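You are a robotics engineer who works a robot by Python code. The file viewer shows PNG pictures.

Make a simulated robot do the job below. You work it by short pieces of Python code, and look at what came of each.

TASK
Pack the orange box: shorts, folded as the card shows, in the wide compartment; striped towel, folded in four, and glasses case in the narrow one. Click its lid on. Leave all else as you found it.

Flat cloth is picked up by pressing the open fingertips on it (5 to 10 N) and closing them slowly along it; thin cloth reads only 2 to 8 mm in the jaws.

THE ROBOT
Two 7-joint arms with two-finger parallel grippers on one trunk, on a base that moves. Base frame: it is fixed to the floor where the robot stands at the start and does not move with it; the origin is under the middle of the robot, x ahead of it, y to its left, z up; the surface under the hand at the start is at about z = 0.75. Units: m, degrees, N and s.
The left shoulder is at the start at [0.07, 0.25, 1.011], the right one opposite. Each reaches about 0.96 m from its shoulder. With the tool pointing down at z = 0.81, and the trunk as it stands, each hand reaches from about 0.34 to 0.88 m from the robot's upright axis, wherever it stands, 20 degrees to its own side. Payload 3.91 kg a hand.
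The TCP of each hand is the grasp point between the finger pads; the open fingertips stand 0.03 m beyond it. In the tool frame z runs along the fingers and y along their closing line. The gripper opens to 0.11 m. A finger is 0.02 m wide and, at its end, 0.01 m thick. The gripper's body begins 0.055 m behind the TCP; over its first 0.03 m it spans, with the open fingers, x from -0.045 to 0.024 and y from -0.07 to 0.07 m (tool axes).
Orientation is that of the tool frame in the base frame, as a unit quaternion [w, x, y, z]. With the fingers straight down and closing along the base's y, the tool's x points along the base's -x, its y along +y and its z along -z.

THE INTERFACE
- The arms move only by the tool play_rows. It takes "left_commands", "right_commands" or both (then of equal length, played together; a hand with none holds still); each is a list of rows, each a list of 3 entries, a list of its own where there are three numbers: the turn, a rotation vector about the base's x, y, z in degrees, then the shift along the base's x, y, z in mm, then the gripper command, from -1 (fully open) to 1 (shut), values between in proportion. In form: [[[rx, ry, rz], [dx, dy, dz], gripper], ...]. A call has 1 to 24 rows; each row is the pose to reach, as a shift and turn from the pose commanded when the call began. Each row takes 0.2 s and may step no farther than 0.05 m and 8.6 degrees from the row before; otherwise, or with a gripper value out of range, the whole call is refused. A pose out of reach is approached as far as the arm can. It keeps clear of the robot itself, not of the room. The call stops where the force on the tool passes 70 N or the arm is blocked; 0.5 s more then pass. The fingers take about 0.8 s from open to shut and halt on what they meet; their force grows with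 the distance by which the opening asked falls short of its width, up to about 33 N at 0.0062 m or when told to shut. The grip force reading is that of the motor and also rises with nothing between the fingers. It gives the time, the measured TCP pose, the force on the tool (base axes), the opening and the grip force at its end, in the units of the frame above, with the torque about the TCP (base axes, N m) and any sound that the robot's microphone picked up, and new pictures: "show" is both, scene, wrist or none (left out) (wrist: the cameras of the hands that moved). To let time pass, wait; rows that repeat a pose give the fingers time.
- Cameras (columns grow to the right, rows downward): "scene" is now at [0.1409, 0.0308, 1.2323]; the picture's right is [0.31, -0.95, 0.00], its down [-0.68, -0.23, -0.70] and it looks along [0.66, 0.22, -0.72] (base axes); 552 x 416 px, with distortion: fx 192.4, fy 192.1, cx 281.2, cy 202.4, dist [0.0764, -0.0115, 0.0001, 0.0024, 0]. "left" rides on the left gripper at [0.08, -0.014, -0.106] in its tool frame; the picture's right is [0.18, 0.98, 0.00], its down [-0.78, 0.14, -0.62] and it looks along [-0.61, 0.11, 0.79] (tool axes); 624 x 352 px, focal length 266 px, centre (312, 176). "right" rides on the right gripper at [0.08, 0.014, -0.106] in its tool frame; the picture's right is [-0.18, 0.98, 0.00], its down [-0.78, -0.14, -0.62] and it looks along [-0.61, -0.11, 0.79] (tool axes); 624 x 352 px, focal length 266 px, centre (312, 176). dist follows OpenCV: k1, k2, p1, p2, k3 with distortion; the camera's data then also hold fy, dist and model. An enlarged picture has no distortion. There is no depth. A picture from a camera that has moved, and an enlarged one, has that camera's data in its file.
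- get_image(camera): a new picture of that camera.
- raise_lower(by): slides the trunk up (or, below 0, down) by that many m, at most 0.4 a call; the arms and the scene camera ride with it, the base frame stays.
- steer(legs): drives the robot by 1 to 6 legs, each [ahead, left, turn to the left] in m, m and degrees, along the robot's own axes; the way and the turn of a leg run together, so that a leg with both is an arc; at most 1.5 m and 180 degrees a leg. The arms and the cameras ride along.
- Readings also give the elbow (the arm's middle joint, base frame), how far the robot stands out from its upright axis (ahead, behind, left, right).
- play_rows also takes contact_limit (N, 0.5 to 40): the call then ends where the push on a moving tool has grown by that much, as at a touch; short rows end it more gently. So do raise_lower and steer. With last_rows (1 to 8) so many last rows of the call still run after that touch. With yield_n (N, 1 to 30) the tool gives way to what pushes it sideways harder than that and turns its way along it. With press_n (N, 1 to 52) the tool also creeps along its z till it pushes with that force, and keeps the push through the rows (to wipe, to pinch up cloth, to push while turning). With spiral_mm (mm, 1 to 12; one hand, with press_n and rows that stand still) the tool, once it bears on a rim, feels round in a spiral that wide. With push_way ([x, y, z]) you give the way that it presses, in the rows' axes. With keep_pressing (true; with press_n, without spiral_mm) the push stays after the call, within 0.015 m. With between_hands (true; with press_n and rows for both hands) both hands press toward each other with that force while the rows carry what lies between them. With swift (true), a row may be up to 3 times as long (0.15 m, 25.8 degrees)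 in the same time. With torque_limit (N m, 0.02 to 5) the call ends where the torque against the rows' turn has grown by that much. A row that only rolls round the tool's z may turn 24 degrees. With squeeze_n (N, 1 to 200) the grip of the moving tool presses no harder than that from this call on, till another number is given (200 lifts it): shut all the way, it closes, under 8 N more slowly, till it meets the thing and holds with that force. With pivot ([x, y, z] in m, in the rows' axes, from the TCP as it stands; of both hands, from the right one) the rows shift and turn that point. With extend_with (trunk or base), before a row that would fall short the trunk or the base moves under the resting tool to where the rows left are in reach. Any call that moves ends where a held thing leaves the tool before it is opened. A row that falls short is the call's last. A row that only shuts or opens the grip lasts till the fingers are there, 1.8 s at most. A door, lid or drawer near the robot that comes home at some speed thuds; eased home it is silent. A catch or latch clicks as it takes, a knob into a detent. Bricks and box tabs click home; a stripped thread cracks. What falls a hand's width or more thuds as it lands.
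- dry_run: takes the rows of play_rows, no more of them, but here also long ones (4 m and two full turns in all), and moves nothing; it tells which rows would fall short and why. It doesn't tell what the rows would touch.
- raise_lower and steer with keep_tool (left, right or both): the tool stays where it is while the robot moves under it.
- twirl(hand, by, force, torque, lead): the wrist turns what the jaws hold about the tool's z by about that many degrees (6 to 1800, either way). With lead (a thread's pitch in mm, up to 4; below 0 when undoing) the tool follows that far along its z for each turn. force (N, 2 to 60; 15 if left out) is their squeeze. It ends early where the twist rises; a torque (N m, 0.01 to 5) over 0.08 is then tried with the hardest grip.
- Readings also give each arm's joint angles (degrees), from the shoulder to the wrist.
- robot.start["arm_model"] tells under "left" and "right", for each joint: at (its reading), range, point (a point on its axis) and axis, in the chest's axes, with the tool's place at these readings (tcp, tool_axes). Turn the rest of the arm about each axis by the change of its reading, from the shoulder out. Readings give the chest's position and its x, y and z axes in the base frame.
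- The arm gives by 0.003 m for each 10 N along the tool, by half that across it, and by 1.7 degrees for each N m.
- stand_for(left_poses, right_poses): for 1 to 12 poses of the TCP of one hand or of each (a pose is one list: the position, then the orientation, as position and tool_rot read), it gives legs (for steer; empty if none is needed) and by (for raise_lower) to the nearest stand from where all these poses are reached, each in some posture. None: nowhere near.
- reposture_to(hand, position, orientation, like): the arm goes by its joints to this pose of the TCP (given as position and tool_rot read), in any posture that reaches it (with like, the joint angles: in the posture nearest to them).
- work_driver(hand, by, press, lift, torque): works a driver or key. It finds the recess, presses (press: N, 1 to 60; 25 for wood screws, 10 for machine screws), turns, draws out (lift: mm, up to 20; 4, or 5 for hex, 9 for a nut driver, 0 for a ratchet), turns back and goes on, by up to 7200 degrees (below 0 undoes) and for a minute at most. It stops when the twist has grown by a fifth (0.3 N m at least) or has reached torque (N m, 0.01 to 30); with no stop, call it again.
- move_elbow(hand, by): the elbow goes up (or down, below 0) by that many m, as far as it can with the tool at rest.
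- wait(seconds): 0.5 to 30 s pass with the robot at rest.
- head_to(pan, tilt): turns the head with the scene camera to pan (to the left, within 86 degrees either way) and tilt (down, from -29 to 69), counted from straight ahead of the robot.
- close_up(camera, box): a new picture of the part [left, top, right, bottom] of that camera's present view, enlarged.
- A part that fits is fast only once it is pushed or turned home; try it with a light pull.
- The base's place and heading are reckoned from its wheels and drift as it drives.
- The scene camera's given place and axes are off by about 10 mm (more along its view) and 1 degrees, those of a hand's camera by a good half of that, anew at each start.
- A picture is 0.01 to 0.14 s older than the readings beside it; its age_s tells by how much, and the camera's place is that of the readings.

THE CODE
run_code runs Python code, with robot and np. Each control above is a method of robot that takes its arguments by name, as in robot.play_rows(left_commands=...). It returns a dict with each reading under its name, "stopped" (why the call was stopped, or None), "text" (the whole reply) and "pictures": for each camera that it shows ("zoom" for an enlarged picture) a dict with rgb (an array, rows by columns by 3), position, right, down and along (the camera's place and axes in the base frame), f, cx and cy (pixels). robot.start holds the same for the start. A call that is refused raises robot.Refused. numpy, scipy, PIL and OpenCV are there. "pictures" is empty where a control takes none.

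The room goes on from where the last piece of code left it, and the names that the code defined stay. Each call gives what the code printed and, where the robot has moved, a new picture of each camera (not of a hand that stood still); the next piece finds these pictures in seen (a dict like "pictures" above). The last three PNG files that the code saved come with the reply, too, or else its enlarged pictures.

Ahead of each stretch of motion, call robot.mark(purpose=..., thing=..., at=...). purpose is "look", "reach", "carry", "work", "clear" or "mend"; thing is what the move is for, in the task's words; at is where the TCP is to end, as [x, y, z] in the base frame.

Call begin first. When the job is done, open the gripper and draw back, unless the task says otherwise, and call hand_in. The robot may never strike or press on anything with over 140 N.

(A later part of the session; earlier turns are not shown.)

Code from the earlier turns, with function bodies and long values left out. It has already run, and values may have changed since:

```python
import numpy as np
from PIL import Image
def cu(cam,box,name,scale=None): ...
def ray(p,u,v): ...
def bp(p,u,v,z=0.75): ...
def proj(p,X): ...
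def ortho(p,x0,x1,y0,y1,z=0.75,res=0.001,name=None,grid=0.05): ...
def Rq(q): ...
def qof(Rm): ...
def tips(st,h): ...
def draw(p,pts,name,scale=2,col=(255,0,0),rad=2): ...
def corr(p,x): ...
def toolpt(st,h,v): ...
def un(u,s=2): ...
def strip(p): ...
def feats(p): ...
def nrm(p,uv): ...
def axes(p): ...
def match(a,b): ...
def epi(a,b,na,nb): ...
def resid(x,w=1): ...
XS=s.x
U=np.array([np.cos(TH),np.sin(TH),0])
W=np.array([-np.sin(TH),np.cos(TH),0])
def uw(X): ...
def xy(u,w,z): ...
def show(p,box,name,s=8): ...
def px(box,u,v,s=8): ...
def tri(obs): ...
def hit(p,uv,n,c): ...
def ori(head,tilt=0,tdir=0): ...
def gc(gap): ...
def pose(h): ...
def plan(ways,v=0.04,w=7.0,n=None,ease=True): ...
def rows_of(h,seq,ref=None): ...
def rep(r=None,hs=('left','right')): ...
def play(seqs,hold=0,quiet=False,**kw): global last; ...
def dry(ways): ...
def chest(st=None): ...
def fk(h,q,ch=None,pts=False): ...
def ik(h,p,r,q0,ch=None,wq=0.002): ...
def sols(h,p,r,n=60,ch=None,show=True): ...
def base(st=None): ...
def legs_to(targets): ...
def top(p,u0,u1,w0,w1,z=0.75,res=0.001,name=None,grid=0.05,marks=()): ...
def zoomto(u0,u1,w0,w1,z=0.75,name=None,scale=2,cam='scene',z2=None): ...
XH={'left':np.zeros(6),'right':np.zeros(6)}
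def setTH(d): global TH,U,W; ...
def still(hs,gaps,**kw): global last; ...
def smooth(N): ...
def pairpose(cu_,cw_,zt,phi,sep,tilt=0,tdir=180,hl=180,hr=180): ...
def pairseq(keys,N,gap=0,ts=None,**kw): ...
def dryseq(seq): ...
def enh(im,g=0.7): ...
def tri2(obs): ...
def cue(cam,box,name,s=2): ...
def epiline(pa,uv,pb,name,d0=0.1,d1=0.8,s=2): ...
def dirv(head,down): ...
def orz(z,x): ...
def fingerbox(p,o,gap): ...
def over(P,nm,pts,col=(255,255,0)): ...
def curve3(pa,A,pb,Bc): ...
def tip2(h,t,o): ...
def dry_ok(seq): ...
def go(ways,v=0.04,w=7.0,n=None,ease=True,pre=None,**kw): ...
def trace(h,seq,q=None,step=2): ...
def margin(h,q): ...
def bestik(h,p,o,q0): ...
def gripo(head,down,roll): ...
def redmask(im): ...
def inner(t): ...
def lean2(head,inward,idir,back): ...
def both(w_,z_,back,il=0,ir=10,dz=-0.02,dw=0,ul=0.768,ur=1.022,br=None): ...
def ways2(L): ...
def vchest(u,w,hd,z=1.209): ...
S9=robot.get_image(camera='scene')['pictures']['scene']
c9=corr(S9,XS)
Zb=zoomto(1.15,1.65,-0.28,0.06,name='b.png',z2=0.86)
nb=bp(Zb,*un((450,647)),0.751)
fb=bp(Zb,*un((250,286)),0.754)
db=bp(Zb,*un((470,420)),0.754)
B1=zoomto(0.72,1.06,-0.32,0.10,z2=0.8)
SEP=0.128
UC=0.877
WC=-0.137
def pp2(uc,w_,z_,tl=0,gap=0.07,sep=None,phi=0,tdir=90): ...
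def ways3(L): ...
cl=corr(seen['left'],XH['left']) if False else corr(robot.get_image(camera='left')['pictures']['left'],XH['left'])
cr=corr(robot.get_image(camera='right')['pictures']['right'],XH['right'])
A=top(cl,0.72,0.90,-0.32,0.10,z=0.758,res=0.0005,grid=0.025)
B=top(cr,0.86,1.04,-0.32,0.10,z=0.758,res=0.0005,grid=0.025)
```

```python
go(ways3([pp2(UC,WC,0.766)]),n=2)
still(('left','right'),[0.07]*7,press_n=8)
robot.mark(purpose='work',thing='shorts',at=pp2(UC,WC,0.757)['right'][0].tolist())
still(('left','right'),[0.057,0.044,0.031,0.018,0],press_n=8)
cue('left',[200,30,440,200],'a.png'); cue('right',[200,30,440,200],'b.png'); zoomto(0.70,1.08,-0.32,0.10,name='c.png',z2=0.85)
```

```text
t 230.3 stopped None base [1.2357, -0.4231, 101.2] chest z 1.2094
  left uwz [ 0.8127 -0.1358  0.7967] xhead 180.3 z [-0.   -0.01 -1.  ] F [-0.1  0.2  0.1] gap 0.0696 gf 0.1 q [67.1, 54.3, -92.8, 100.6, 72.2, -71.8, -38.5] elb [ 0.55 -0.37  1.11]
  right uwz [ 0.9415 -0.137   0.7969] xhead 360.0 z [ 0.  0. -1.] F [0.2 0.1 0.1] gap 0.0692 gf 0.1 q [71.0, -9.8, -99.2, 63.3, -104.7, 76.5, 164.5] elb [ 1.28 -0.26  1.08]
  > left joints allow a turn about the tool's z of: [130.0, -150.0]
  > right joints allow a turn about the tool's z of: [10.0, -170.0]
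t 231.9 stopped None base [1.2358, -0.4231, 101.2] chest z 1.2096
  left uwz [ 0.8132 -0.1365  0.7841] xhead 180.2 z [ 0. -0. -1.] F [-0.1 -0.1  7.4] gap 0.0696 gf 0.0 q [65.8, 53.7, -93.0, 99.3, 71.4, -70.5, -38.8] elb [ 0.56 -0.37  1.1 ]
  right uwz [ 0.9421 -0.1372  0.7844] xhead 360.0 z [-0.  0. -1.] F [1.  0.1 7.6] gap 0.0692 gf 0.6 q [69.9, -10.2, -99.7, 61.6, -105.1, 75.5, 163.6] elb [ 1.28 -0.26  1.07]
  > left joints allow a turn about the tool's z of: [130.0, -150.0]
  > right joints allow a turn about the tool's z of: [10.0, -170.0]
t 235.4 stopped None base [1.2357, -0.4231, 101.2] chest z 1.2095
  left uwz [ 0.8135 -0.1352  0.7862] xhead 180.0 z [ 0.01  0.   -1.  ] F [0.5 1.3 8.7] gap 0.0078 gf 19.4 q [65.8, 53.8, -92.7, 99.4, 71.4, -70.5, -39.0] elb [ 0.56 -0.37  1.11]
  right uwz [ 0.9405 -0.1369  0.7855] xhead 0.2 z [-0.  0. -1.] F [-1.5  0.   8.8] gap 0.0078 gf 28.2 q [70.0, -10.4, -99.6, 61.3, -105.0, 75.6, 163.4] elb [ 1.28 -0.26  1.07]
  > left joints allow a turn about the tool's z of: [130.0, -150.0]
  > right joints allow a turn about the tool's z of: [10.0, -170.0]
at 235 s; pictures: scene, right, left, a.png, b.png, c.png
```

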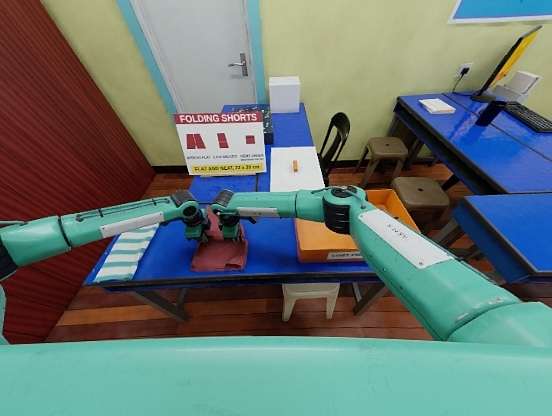

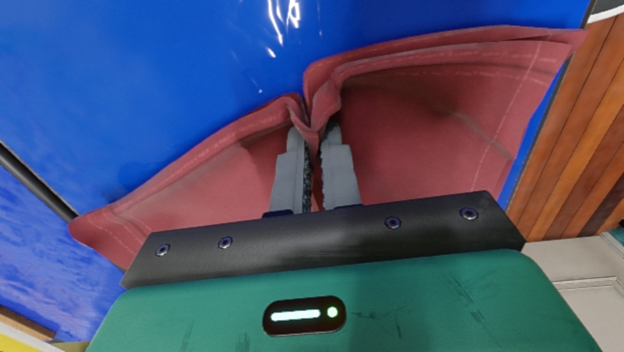

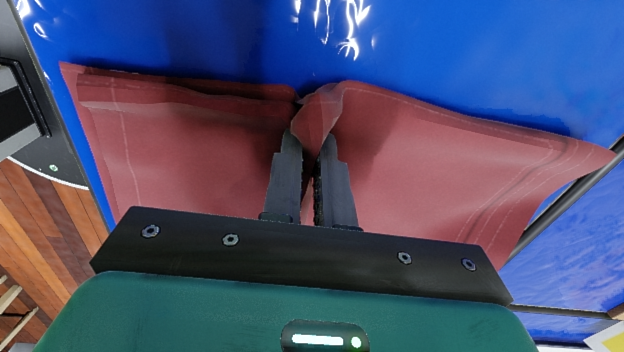

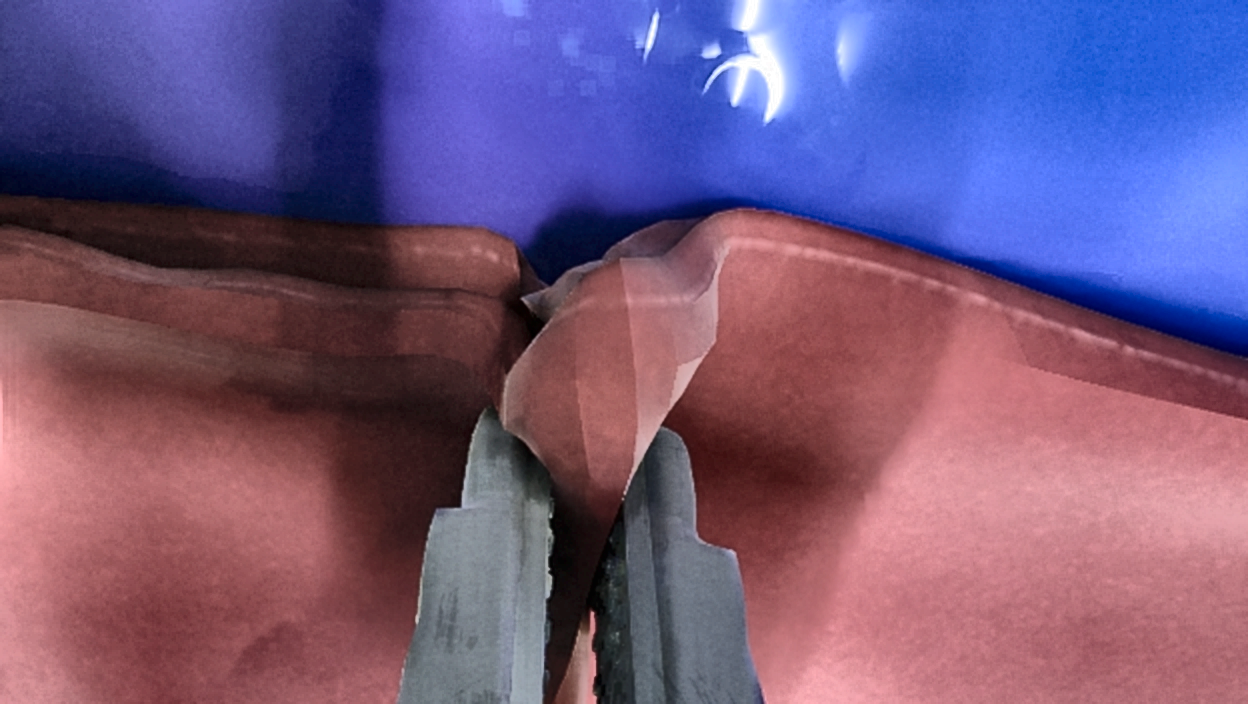

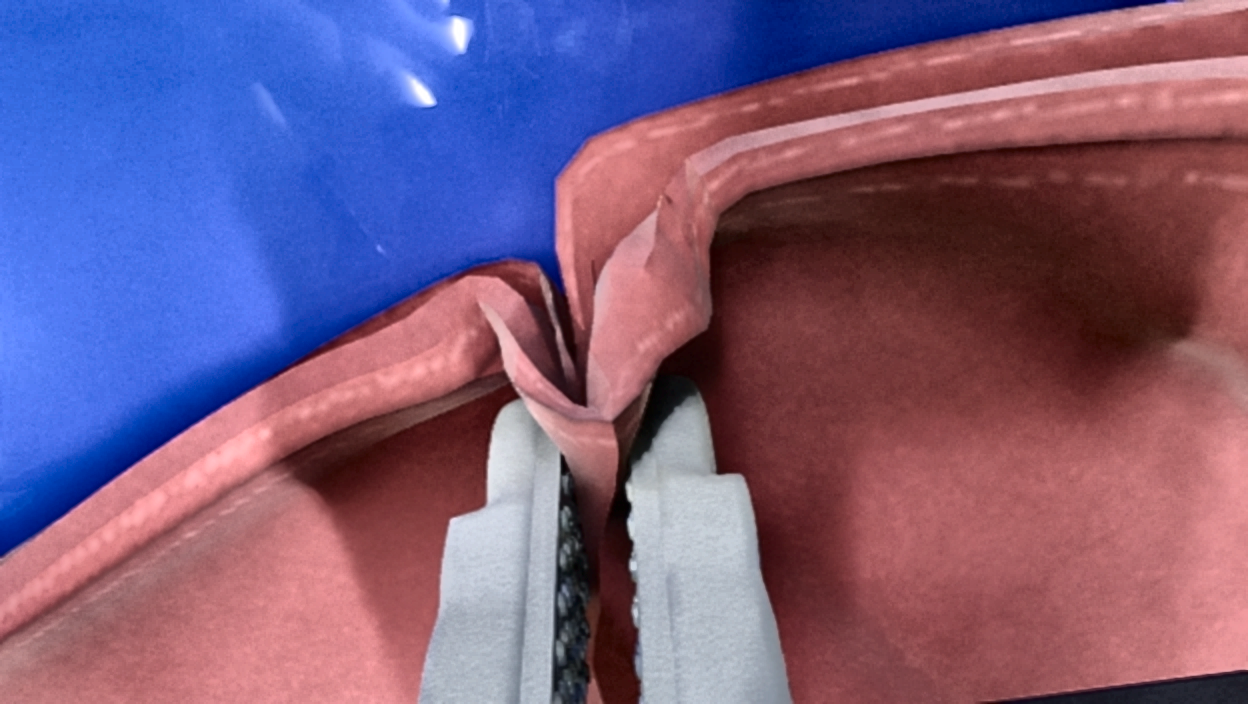

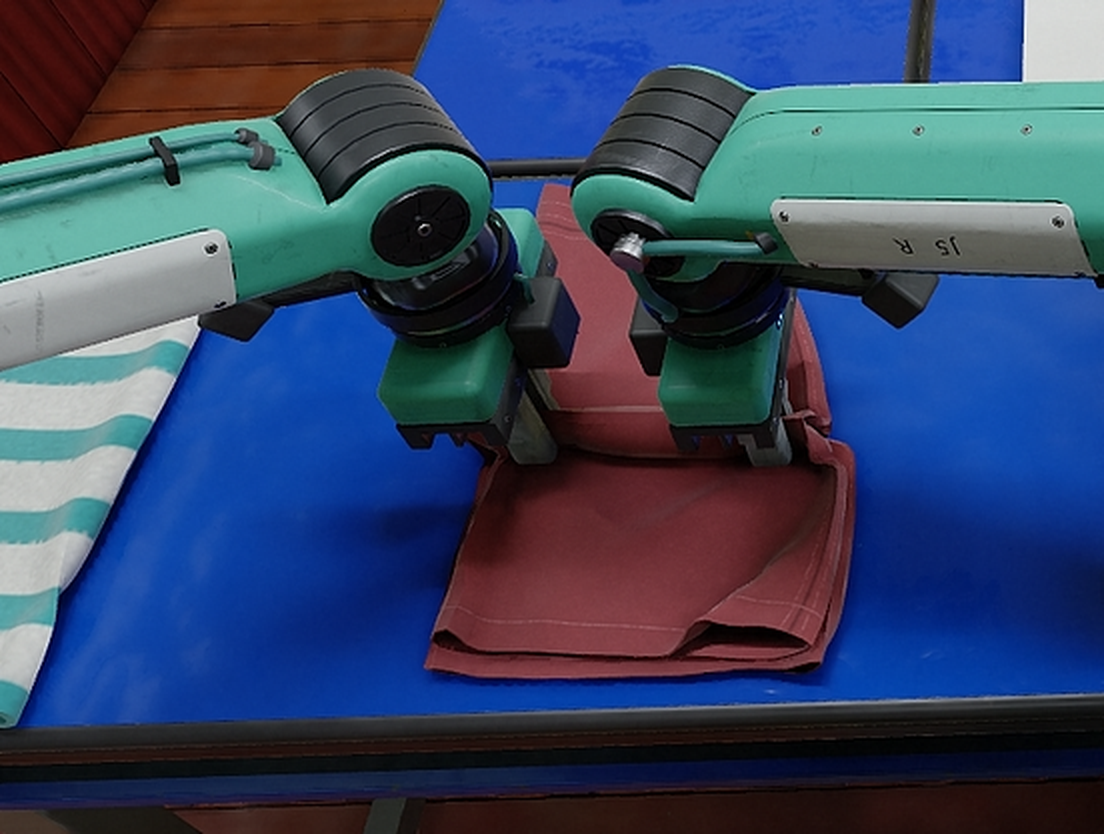

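```python
robot.mark(purpose='carry',thing='shorts',at=pp2(1.31,-0.18,0.78)['right'][0].tolist())
go(ways3([pp2(UC,WC,0.93,gap=0),pp2(UC+0.06,WC+0.01,1.06,gap=0)]),v=0.022)
cue('left',[180,0,460,200],'a.png'); cue('right',[180,0,460,200],'b.png'); zoomto(0.78,1.1,-0.16,-0.1,z=0.85,z2=1.12,name='c.png')
```

```text
t 239.1 stopped None base [1.2357, -0.4231, 101.2] chest z 1.205
  left uwz [ 0.8724 -0.1279  1.0856] xhead 180.4 z [-0.01 -0.01 -1.  ] F [ 1.5  0.3 -0.8] gap 0.0078 gf 18.4 q [91.2, 50.6, -80.4, 108.0, 93.9, -100.5, -29.9] elb [ 0.57 -0.33  1.21]
  right uwz [ 1.0014 -0.1267  1.0856] xhead 0.1 z [-0. -0. -1.] F [-0.9 -0.2 -0.3] gap 0.007 gf 26.8 q [92.8, 0.7, -82.5, 80.2, -88.7, 97.8, 167.9] elb [ 1.36 -0.23  1.23]
  > left joints allow a turn about the tool's z of: [140.0, -150.0]
  > right joints allow a turn about the tool's z of: [0.0, -170.0]
at 241 s; pictures: scene, right, left, a.png, b.png, c.png
```

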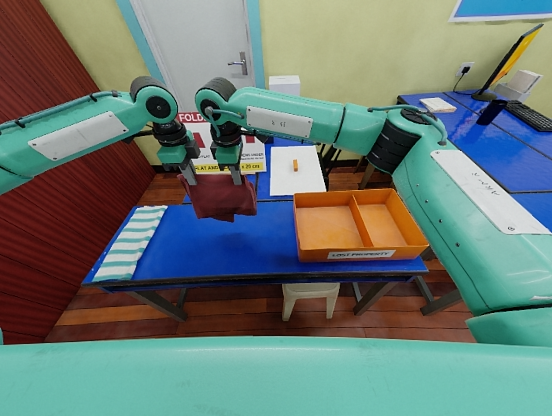

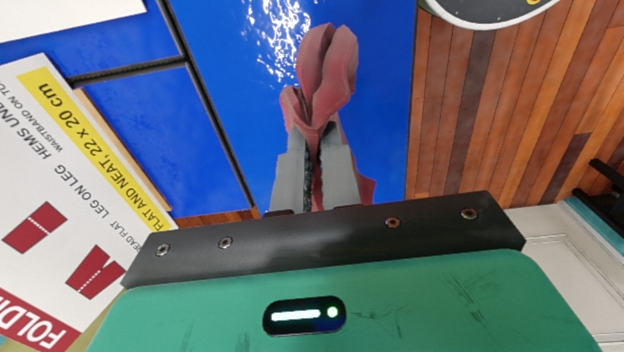

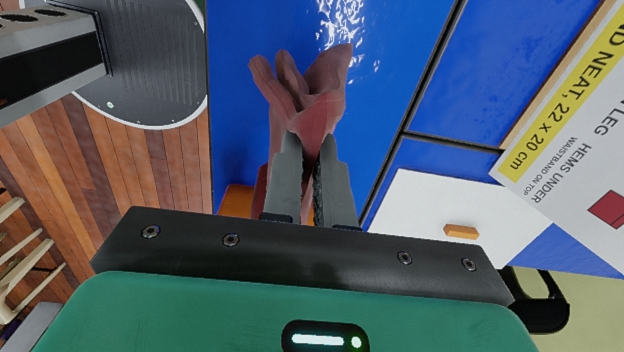

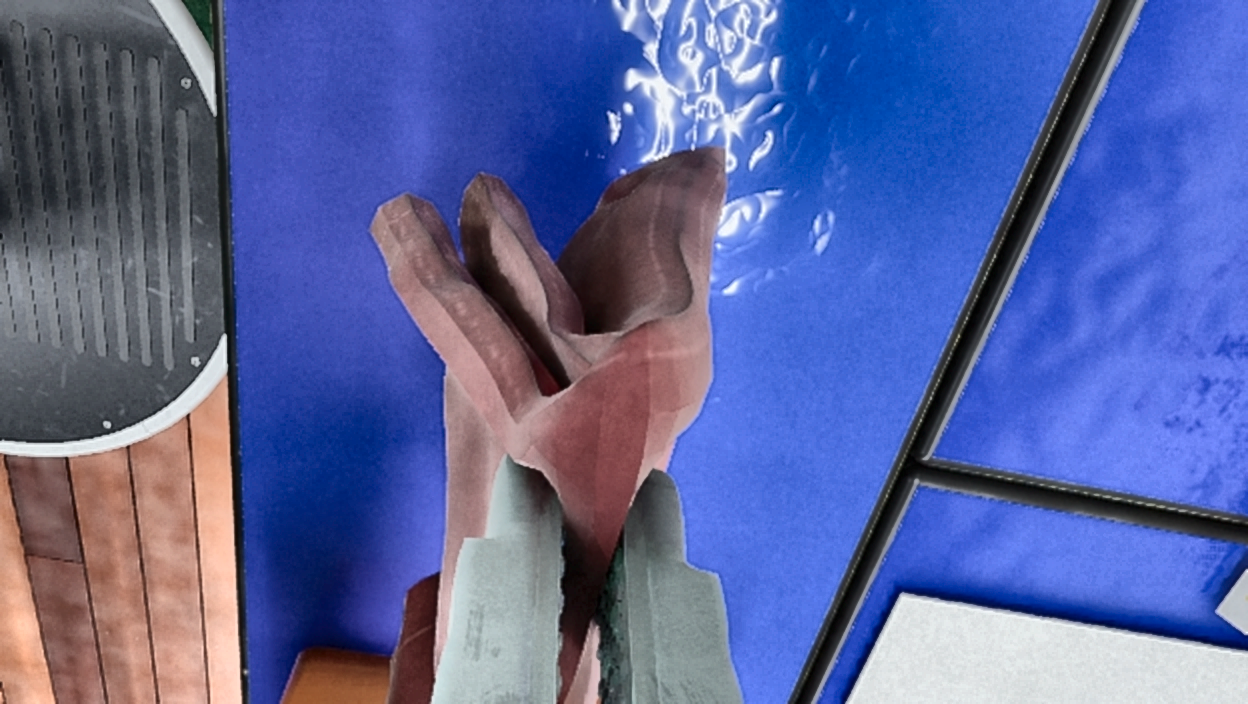

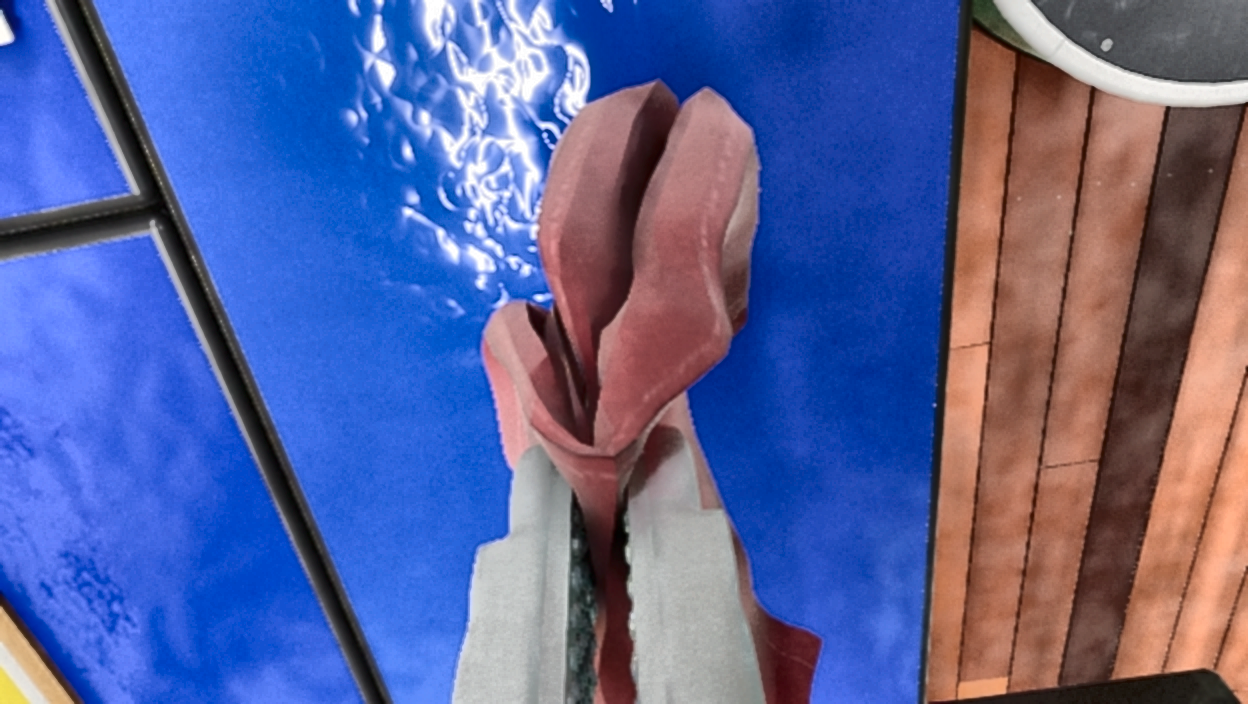

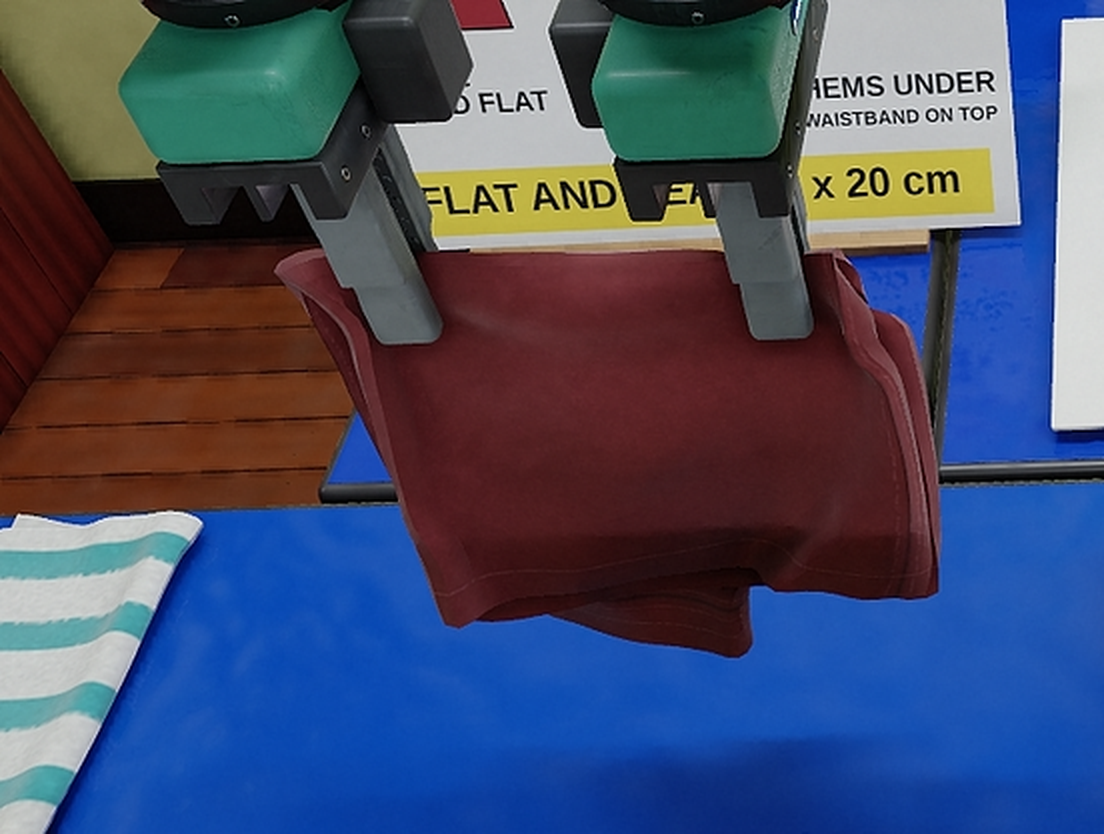

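```python
SEP=0.127; UB=1.305; PH=0.9
def pq(w_,z_,tl,uc=None,gap=0): return pp2(UB-(w_+0.1)*np.tan(np.radians(PH)) if uc is None else uc,w_,z_,tl,gap,phi=PH)
wa=ways3([pq(-0.03,1.06,10,uc=1.15),pq(0.05,1.055,20)])
wb=ways3([pq(0.052,0.95,22),pq(0.0,0.89,25),pq(-0.05,0.835,25),pq(-0.11,0.80,18),pq(-0.16,0.783,8),pq(-0.19,0.776,3)])
sq=plan({h:wa[h]+wb[h] for h in wa},v=0.04); ok=dry_ok(sq); trace('left',sq['left'],step=4); trace('right',sq['right'],step=4)
if ok:
    go(wa,v=0.025)
    zoomto(1.15,1.47,-0.25,0.1,z=0.75,z2=1.1,name='a.png')
```

```text
0 [  91.   48.  -81.  106.   93. -100.  -29.] 0.0 [ 0.58 -0.32  1.21]
    4 [ 92.  29. -82.  95.  86. -96. -23.] 0.0 [ 0.69 -0.25  1.22]
    8 [ 94.   7. -85.  72.  79. -90. -24.] 0.0 [ 0.84 -0.21  1.23]
    12 [ 91.  -4. -89.  57.  72. -82. -25.] 0.0 [ 0.92 -0.21  1.21]
    16 [ 82.  -0. -97.  71.  60. -75.  -9.] 0.0 [ 0.89 -0.22  1.15]
    20 [  74.    1. -100.   82.   59.  -77.    0.] 0.0 [ 0.88 -0.23  1.09]
    23 [ 70.   2. -98.  85.  68. -80.  -1.] 0.0 [ 0.88 -0.23  1.07]
    0 [ 93.   3. -83.  81. -89.  98. 166.] 0.0 [ 1.37 -0.23  1.23]
    4 [ 93.  19. -83.  88. -94.  95. 156.] 0.0 [ 1.48 -0.24  1.23]
    8 [  92.   33.  -84.   86. -100.   89.  140.] 0.0 [ 1.57 -0.29  1.22]
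    12 [  89.   39.  -85.   84. -106.   79.  133.] 0.0 [ 1.6  -0.31  1.2 ]
    16 [  77.   45.  -90.   96. -121.   67.  145.] 0.0 [ 1.64 -0.34  1.14]
    20 [  69.   50.  -94.  108. -124.   67.  152.] 0.0 [ 1.66 -0.38  1.11]
    23 [  68.   52.  -95.  110. -114.   73.  150.] 0.0 [ 1.67 -0.39  1.1 ]
t 245.3 stopped None base [1.2358, -0.4231, 101.2] chest z 1.209
  left uwz [1.2394 0.0384 1.0831] xhead 180.7 z [-0.    0.34 -0.94] F [ 0.3  0.  -0.6] gap 0.0078 gf 18.6 q [93.4, -3.6, -86.2, 57.8, 72.9, -85.7, -26.0] elb [ 0.92 -0.22  1.23]
  right uwz [1.3674 0.0405 1.0837] xhead 0.5 z [ 0.01  0.34 -0.94] F [-0.5 -0.1 -0.8] gap 0.007 gf 26.9 q [90.8, 38.6, -82.8, 84.1, -104.4, 83.2, 132.9] elb [ 1.6  -0.31  1.22]
  > left joints allow a turn about the tool's z of: [140.0, -150.0]
  > right joints allow a turn about the tool's z of: [40.0, -170.0]
at 245 s; pictures: scene, right, left, a.png
```

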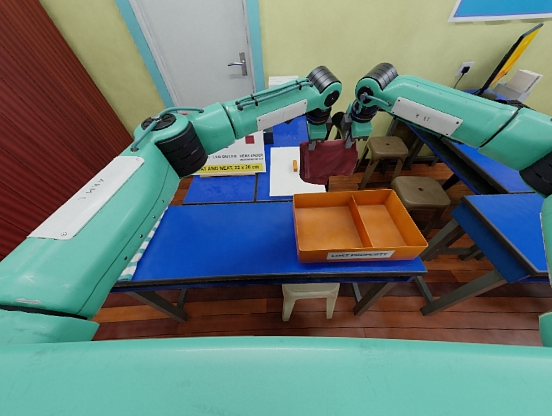

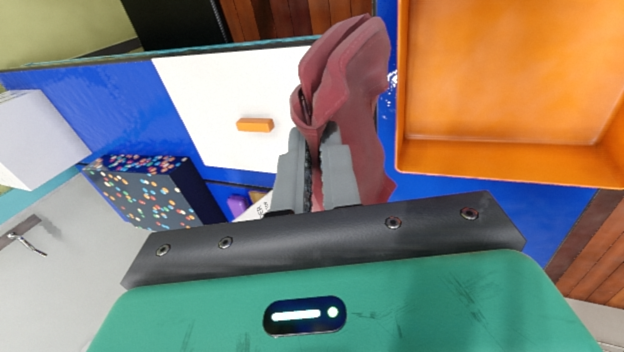

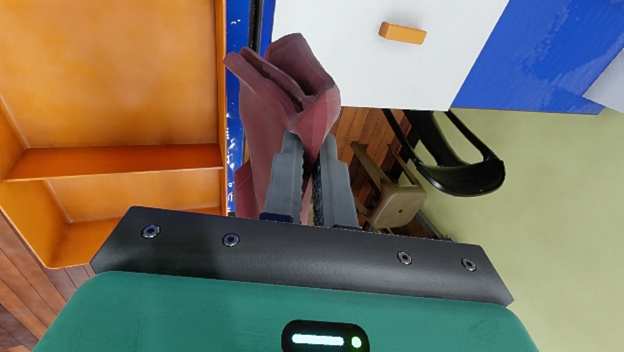

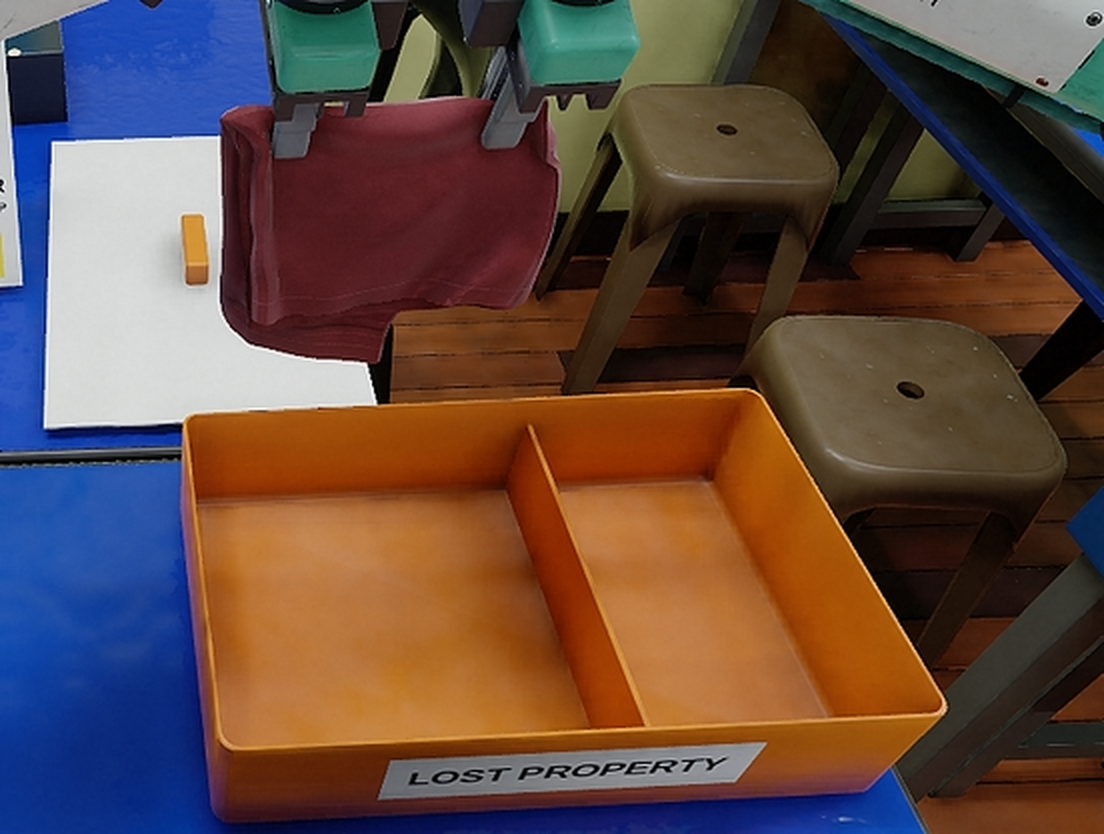

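```python
rep()
for c in ['scene','left','right']:
    r=robot.get_image(camera=c)
    from PIL import Image
    im=Image.fromarray(r['pictures'][c]['rgb']); im=im.resize((im.width*2,im.height*2),Image.LANCZOS); im.save(f'n_{c}.png')
```

```text
t 245.3 stopped None base [1.2358, -0.4231, 101.2] chest z 1.209
  left uwz [1.2394 0.0384 1.0831] xhead 180.7 z [-0.    0.34 -0.94] F [ 0.3  0.  -0.6] gap 0.0078 gf 18.6 q [93.4, -3.6, -86.2, 57.8, 72.9, -85.7, -26.0] elb [ 0.92 -0.22  1.23]
  right uwz [1.3674 0.0405 1.0837] xhead 0.5 z [ 0.01  0.34 -0.94] F [-0.5 -0.1 -0.8] gap 0.007 gf 26.9 q [90.8, 38.6, -82.8, 84.1, -104.4, 83.2, 132.9] elb [ 1.6  -0.31  1.22]
  > left joints allow a turn about the tool's z of: [140.0, -150.0]
  > right joints allow a turn about the tool's z of: [40.0, -170.0]
at 245 s; pictures: n_scene.png, n_left.png, n_right.png
```

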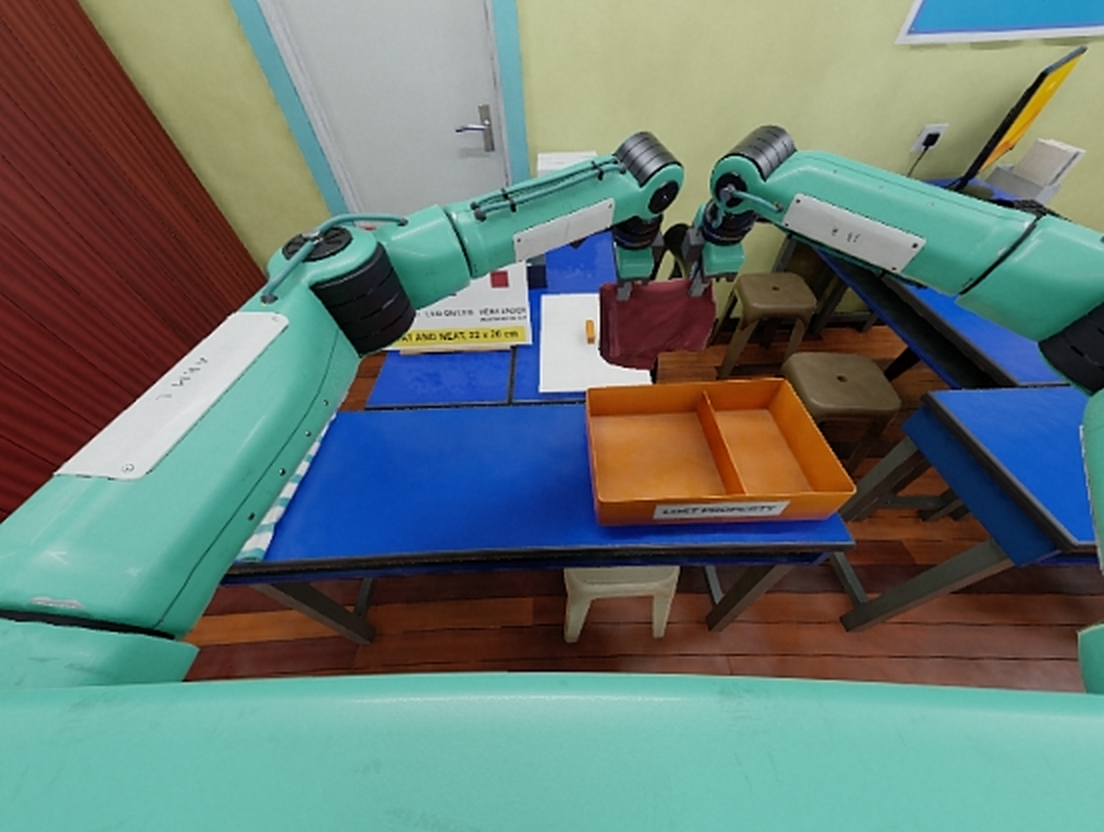

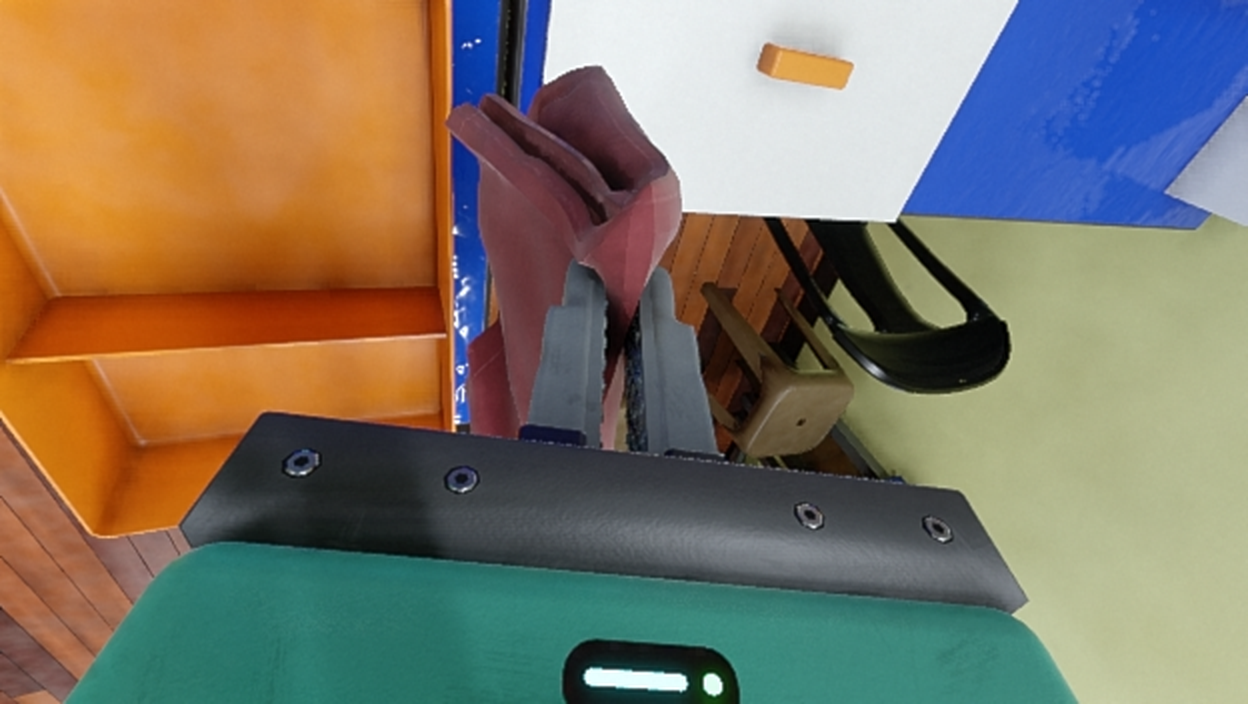

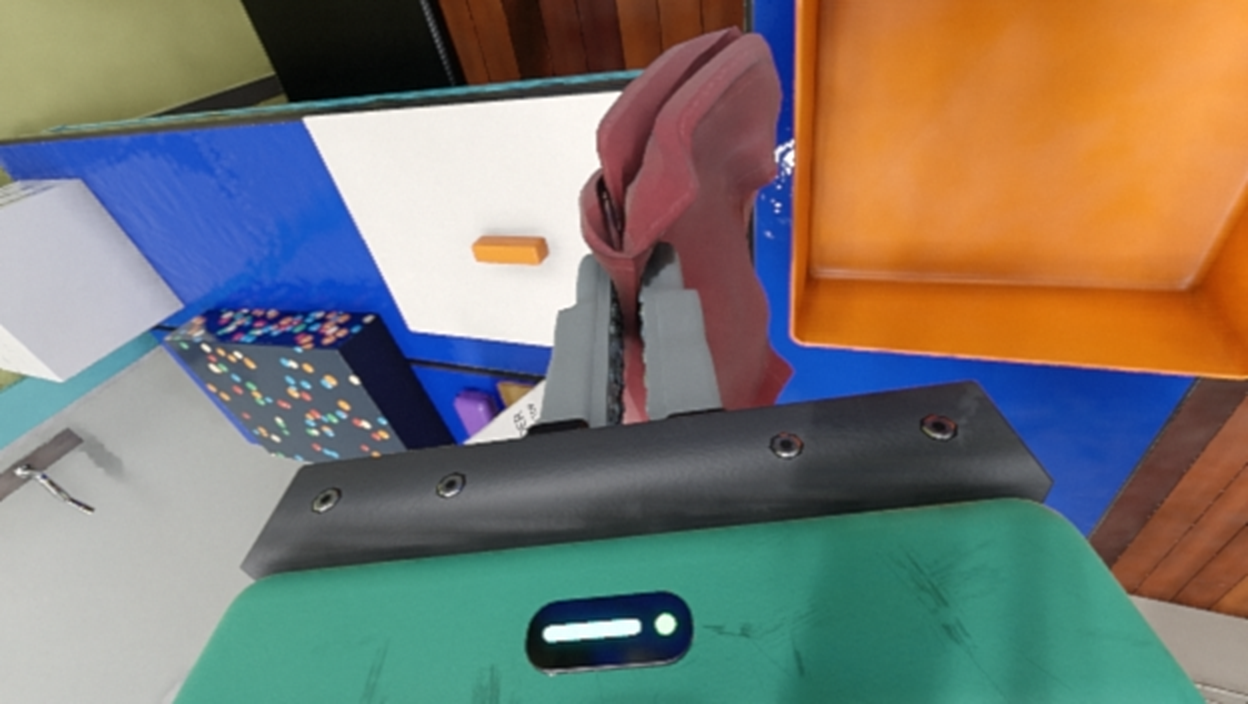

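```python
print(UB,PH,SEP)
for w0,tl in [(0.065,26),(0.07,30),(0.06,24)]:
    wb2=ways3([pq(w0,1.0,tl),pq(w0-0.003,0.95,tl),pq(0.0,0.89,25),pq(-0.05,0.835,25),pq(-0.11,0.80,18),pq(-0.16,0.783,8),pq(-0.19,0.776,3)])
    s=plan(wb2,0.02,4)
    print(w0,tl,dry_ok(s))
```

```text
1.305 0.9 0.127
0.065 26 True
0.07 30 True
0.06 24 True
at 245 s; pictures: scene
```

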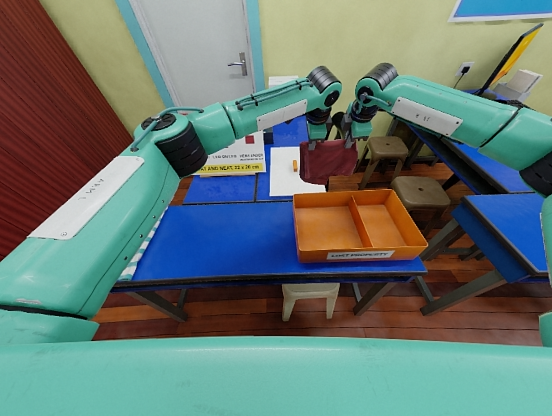

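```python
robot.mark(purpose='carry',thing='shorts',at=[float(x) for x in xy(1.305,-0.19,0.806)])
wb2=ways3([pq(0.068,1.0,26),pq(0.062,0.952,26),pq(0.012,0.905,25),pq(-0.05,0.845,25),pq(-0.09,0.812,21)])
go(wb2,0.016,3)
pz=zoomto(1.15,1.5,-0.26,0.12,0.75,'z1.png',z2=0.95)
for c in ['left','right']:
    r=robot.get_image(camera=c); im=Image.fromarray(r['pictures'][c]['rgb']); im.resize((im.width*2,im.height*2),Image.LANCZOS).save(f'n_{c}.png')
```

```text
t 250.6 stopped None base [1.2357, -0.4231, 101.2] chest z 1.2086
  left uwz [ 1.2416 -0.1016  0.8404] xhead 180.5 z [ 0.01  0.36 -0.93] F [-0.4  0.1  0. ] gap 0.0074 gf 18.3 q [75.6, 1.4, -100.7, 81.8, 55.1, -76.1, 0.8] elb [ 0.88 -0.23  1.11]
  right uwz [ 1.3683 -0.1006  0.8401] xhead 0.8 z [-0.    0.36 -0.93] F [-0.1  0.1 -0.4] gap 0.007 gf 26.3 q [69.4, 49.7, -92.5, 106.7, -127.7, 66.1, 153.0] elb [ 1.66 -0.38  1.11]
  > left joints allow a turn about the tool's z of: [170.0, -150.0]
  > right joints allow a turn about the tool's z of: [20.0, -170.0]
at 251 s; pictures: scene, right, left, z1.png, n_left.png, n_right.png
```

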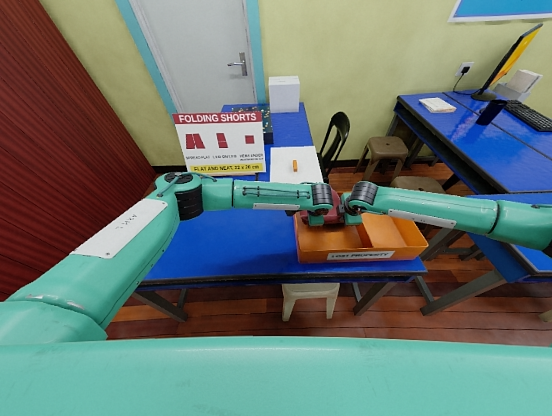

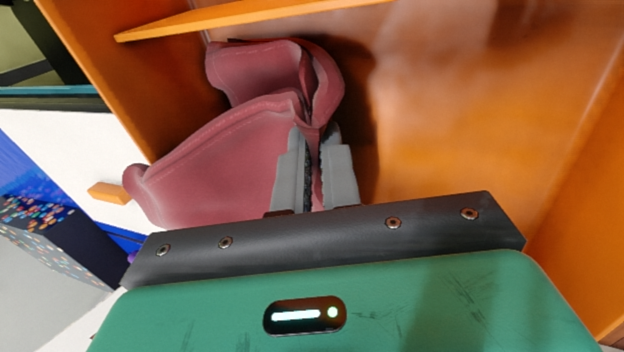

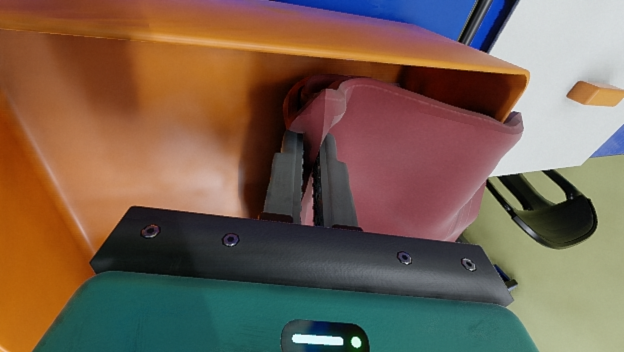

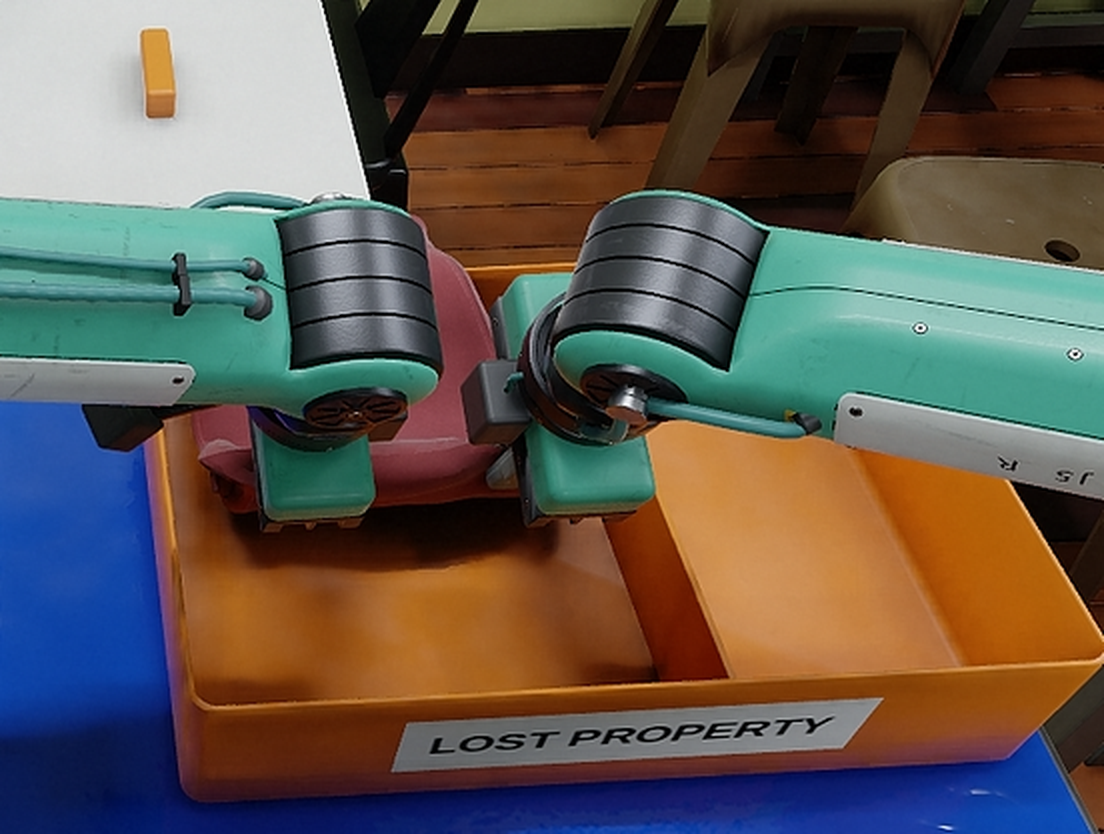

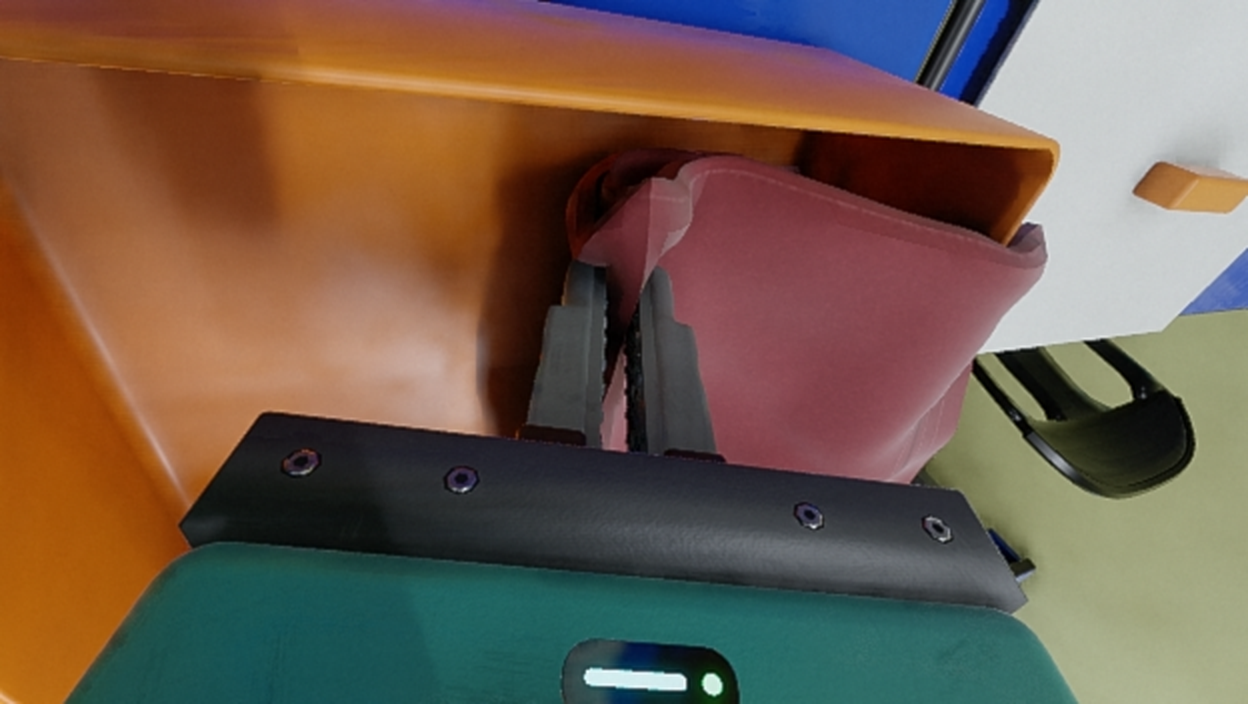

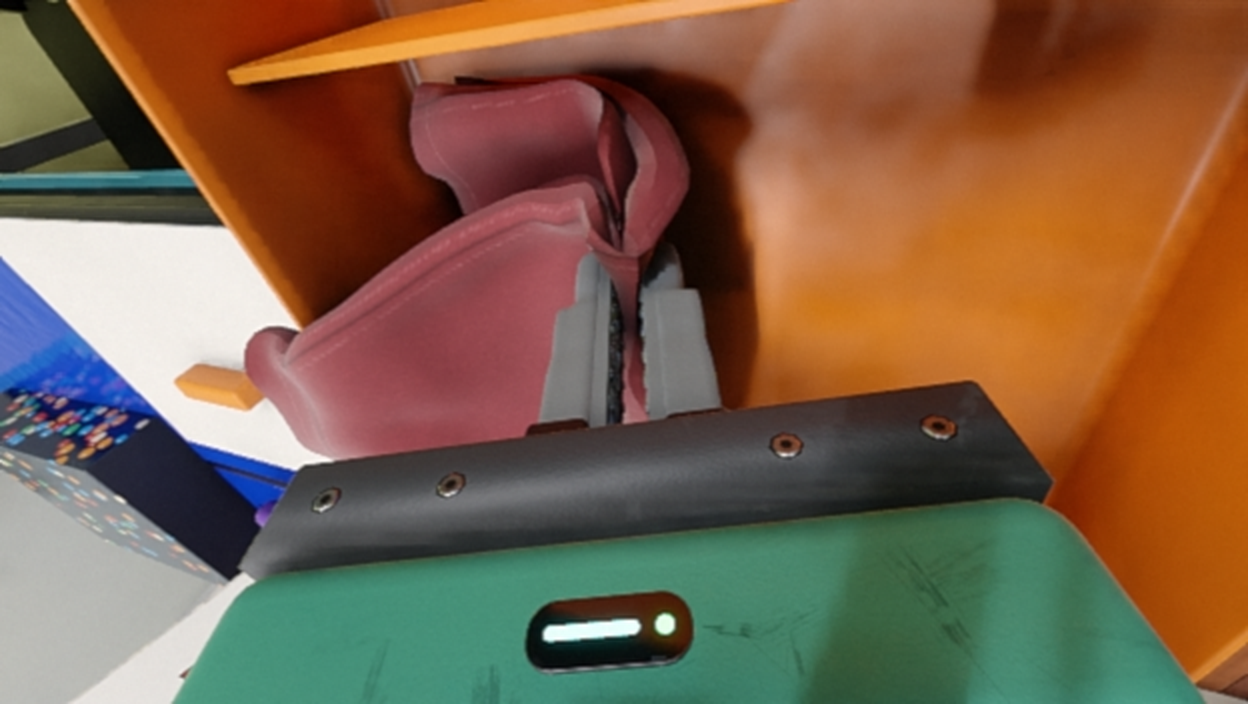

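```python
wb3=ways3([pq(-0.13,0.795,14),pq(-0.165,0.784,7),pq(-0.195,0.777,2)])
go(wb3,0.014,3,hold=1)
pz=zoomto(1.15,1.5,-0.26,0.12,0.75,'z1.png',z2=0.95)
for c in ['left','right']:
    r=robot.get_image(camera=c); im=Image.fromarray(r['pictures'][c]['rgb']); im.resize((im.width*2,im.height*2),Image.LANCZOS).save(f'n_{c}.png')
```

```text
t 253.5 stopped None base [1.2357, -0.4231, 101.2] chest z 1.2085
  left uwz [ 1.2426 -0.1972  0.807 ] xhead 181.1 z [-0.    0.04 -1.  ] F [0.  0.6 0.4] gap 0.0074 gf 18.3 q [69.9, 1.8, -98.1, 85.4, 67.9, -80.4, -0.1] elb [ 0.88 -0.24  1.07]
  right uwz [ 1.3692 -0.1946  0.8073] xhead 1.0 z [ 0.    0.04 -1.  ] F [0.2 0.1 0.4] gap 0.007 gf 26.1 q [68.2, 51.5, -95.8, 110.7, -113.7, 73.0, 150.8] elb [ 1.67 -0.39  1.11]
  > left joints allow a turn about the tool's z of: [170.0, -150.0]
  > right joints allow a turn about the tool's z of: [20.0, -170.0]
at 254 s; pictures: scene, right, left, z1.png, n_left.png, n_right.png
```

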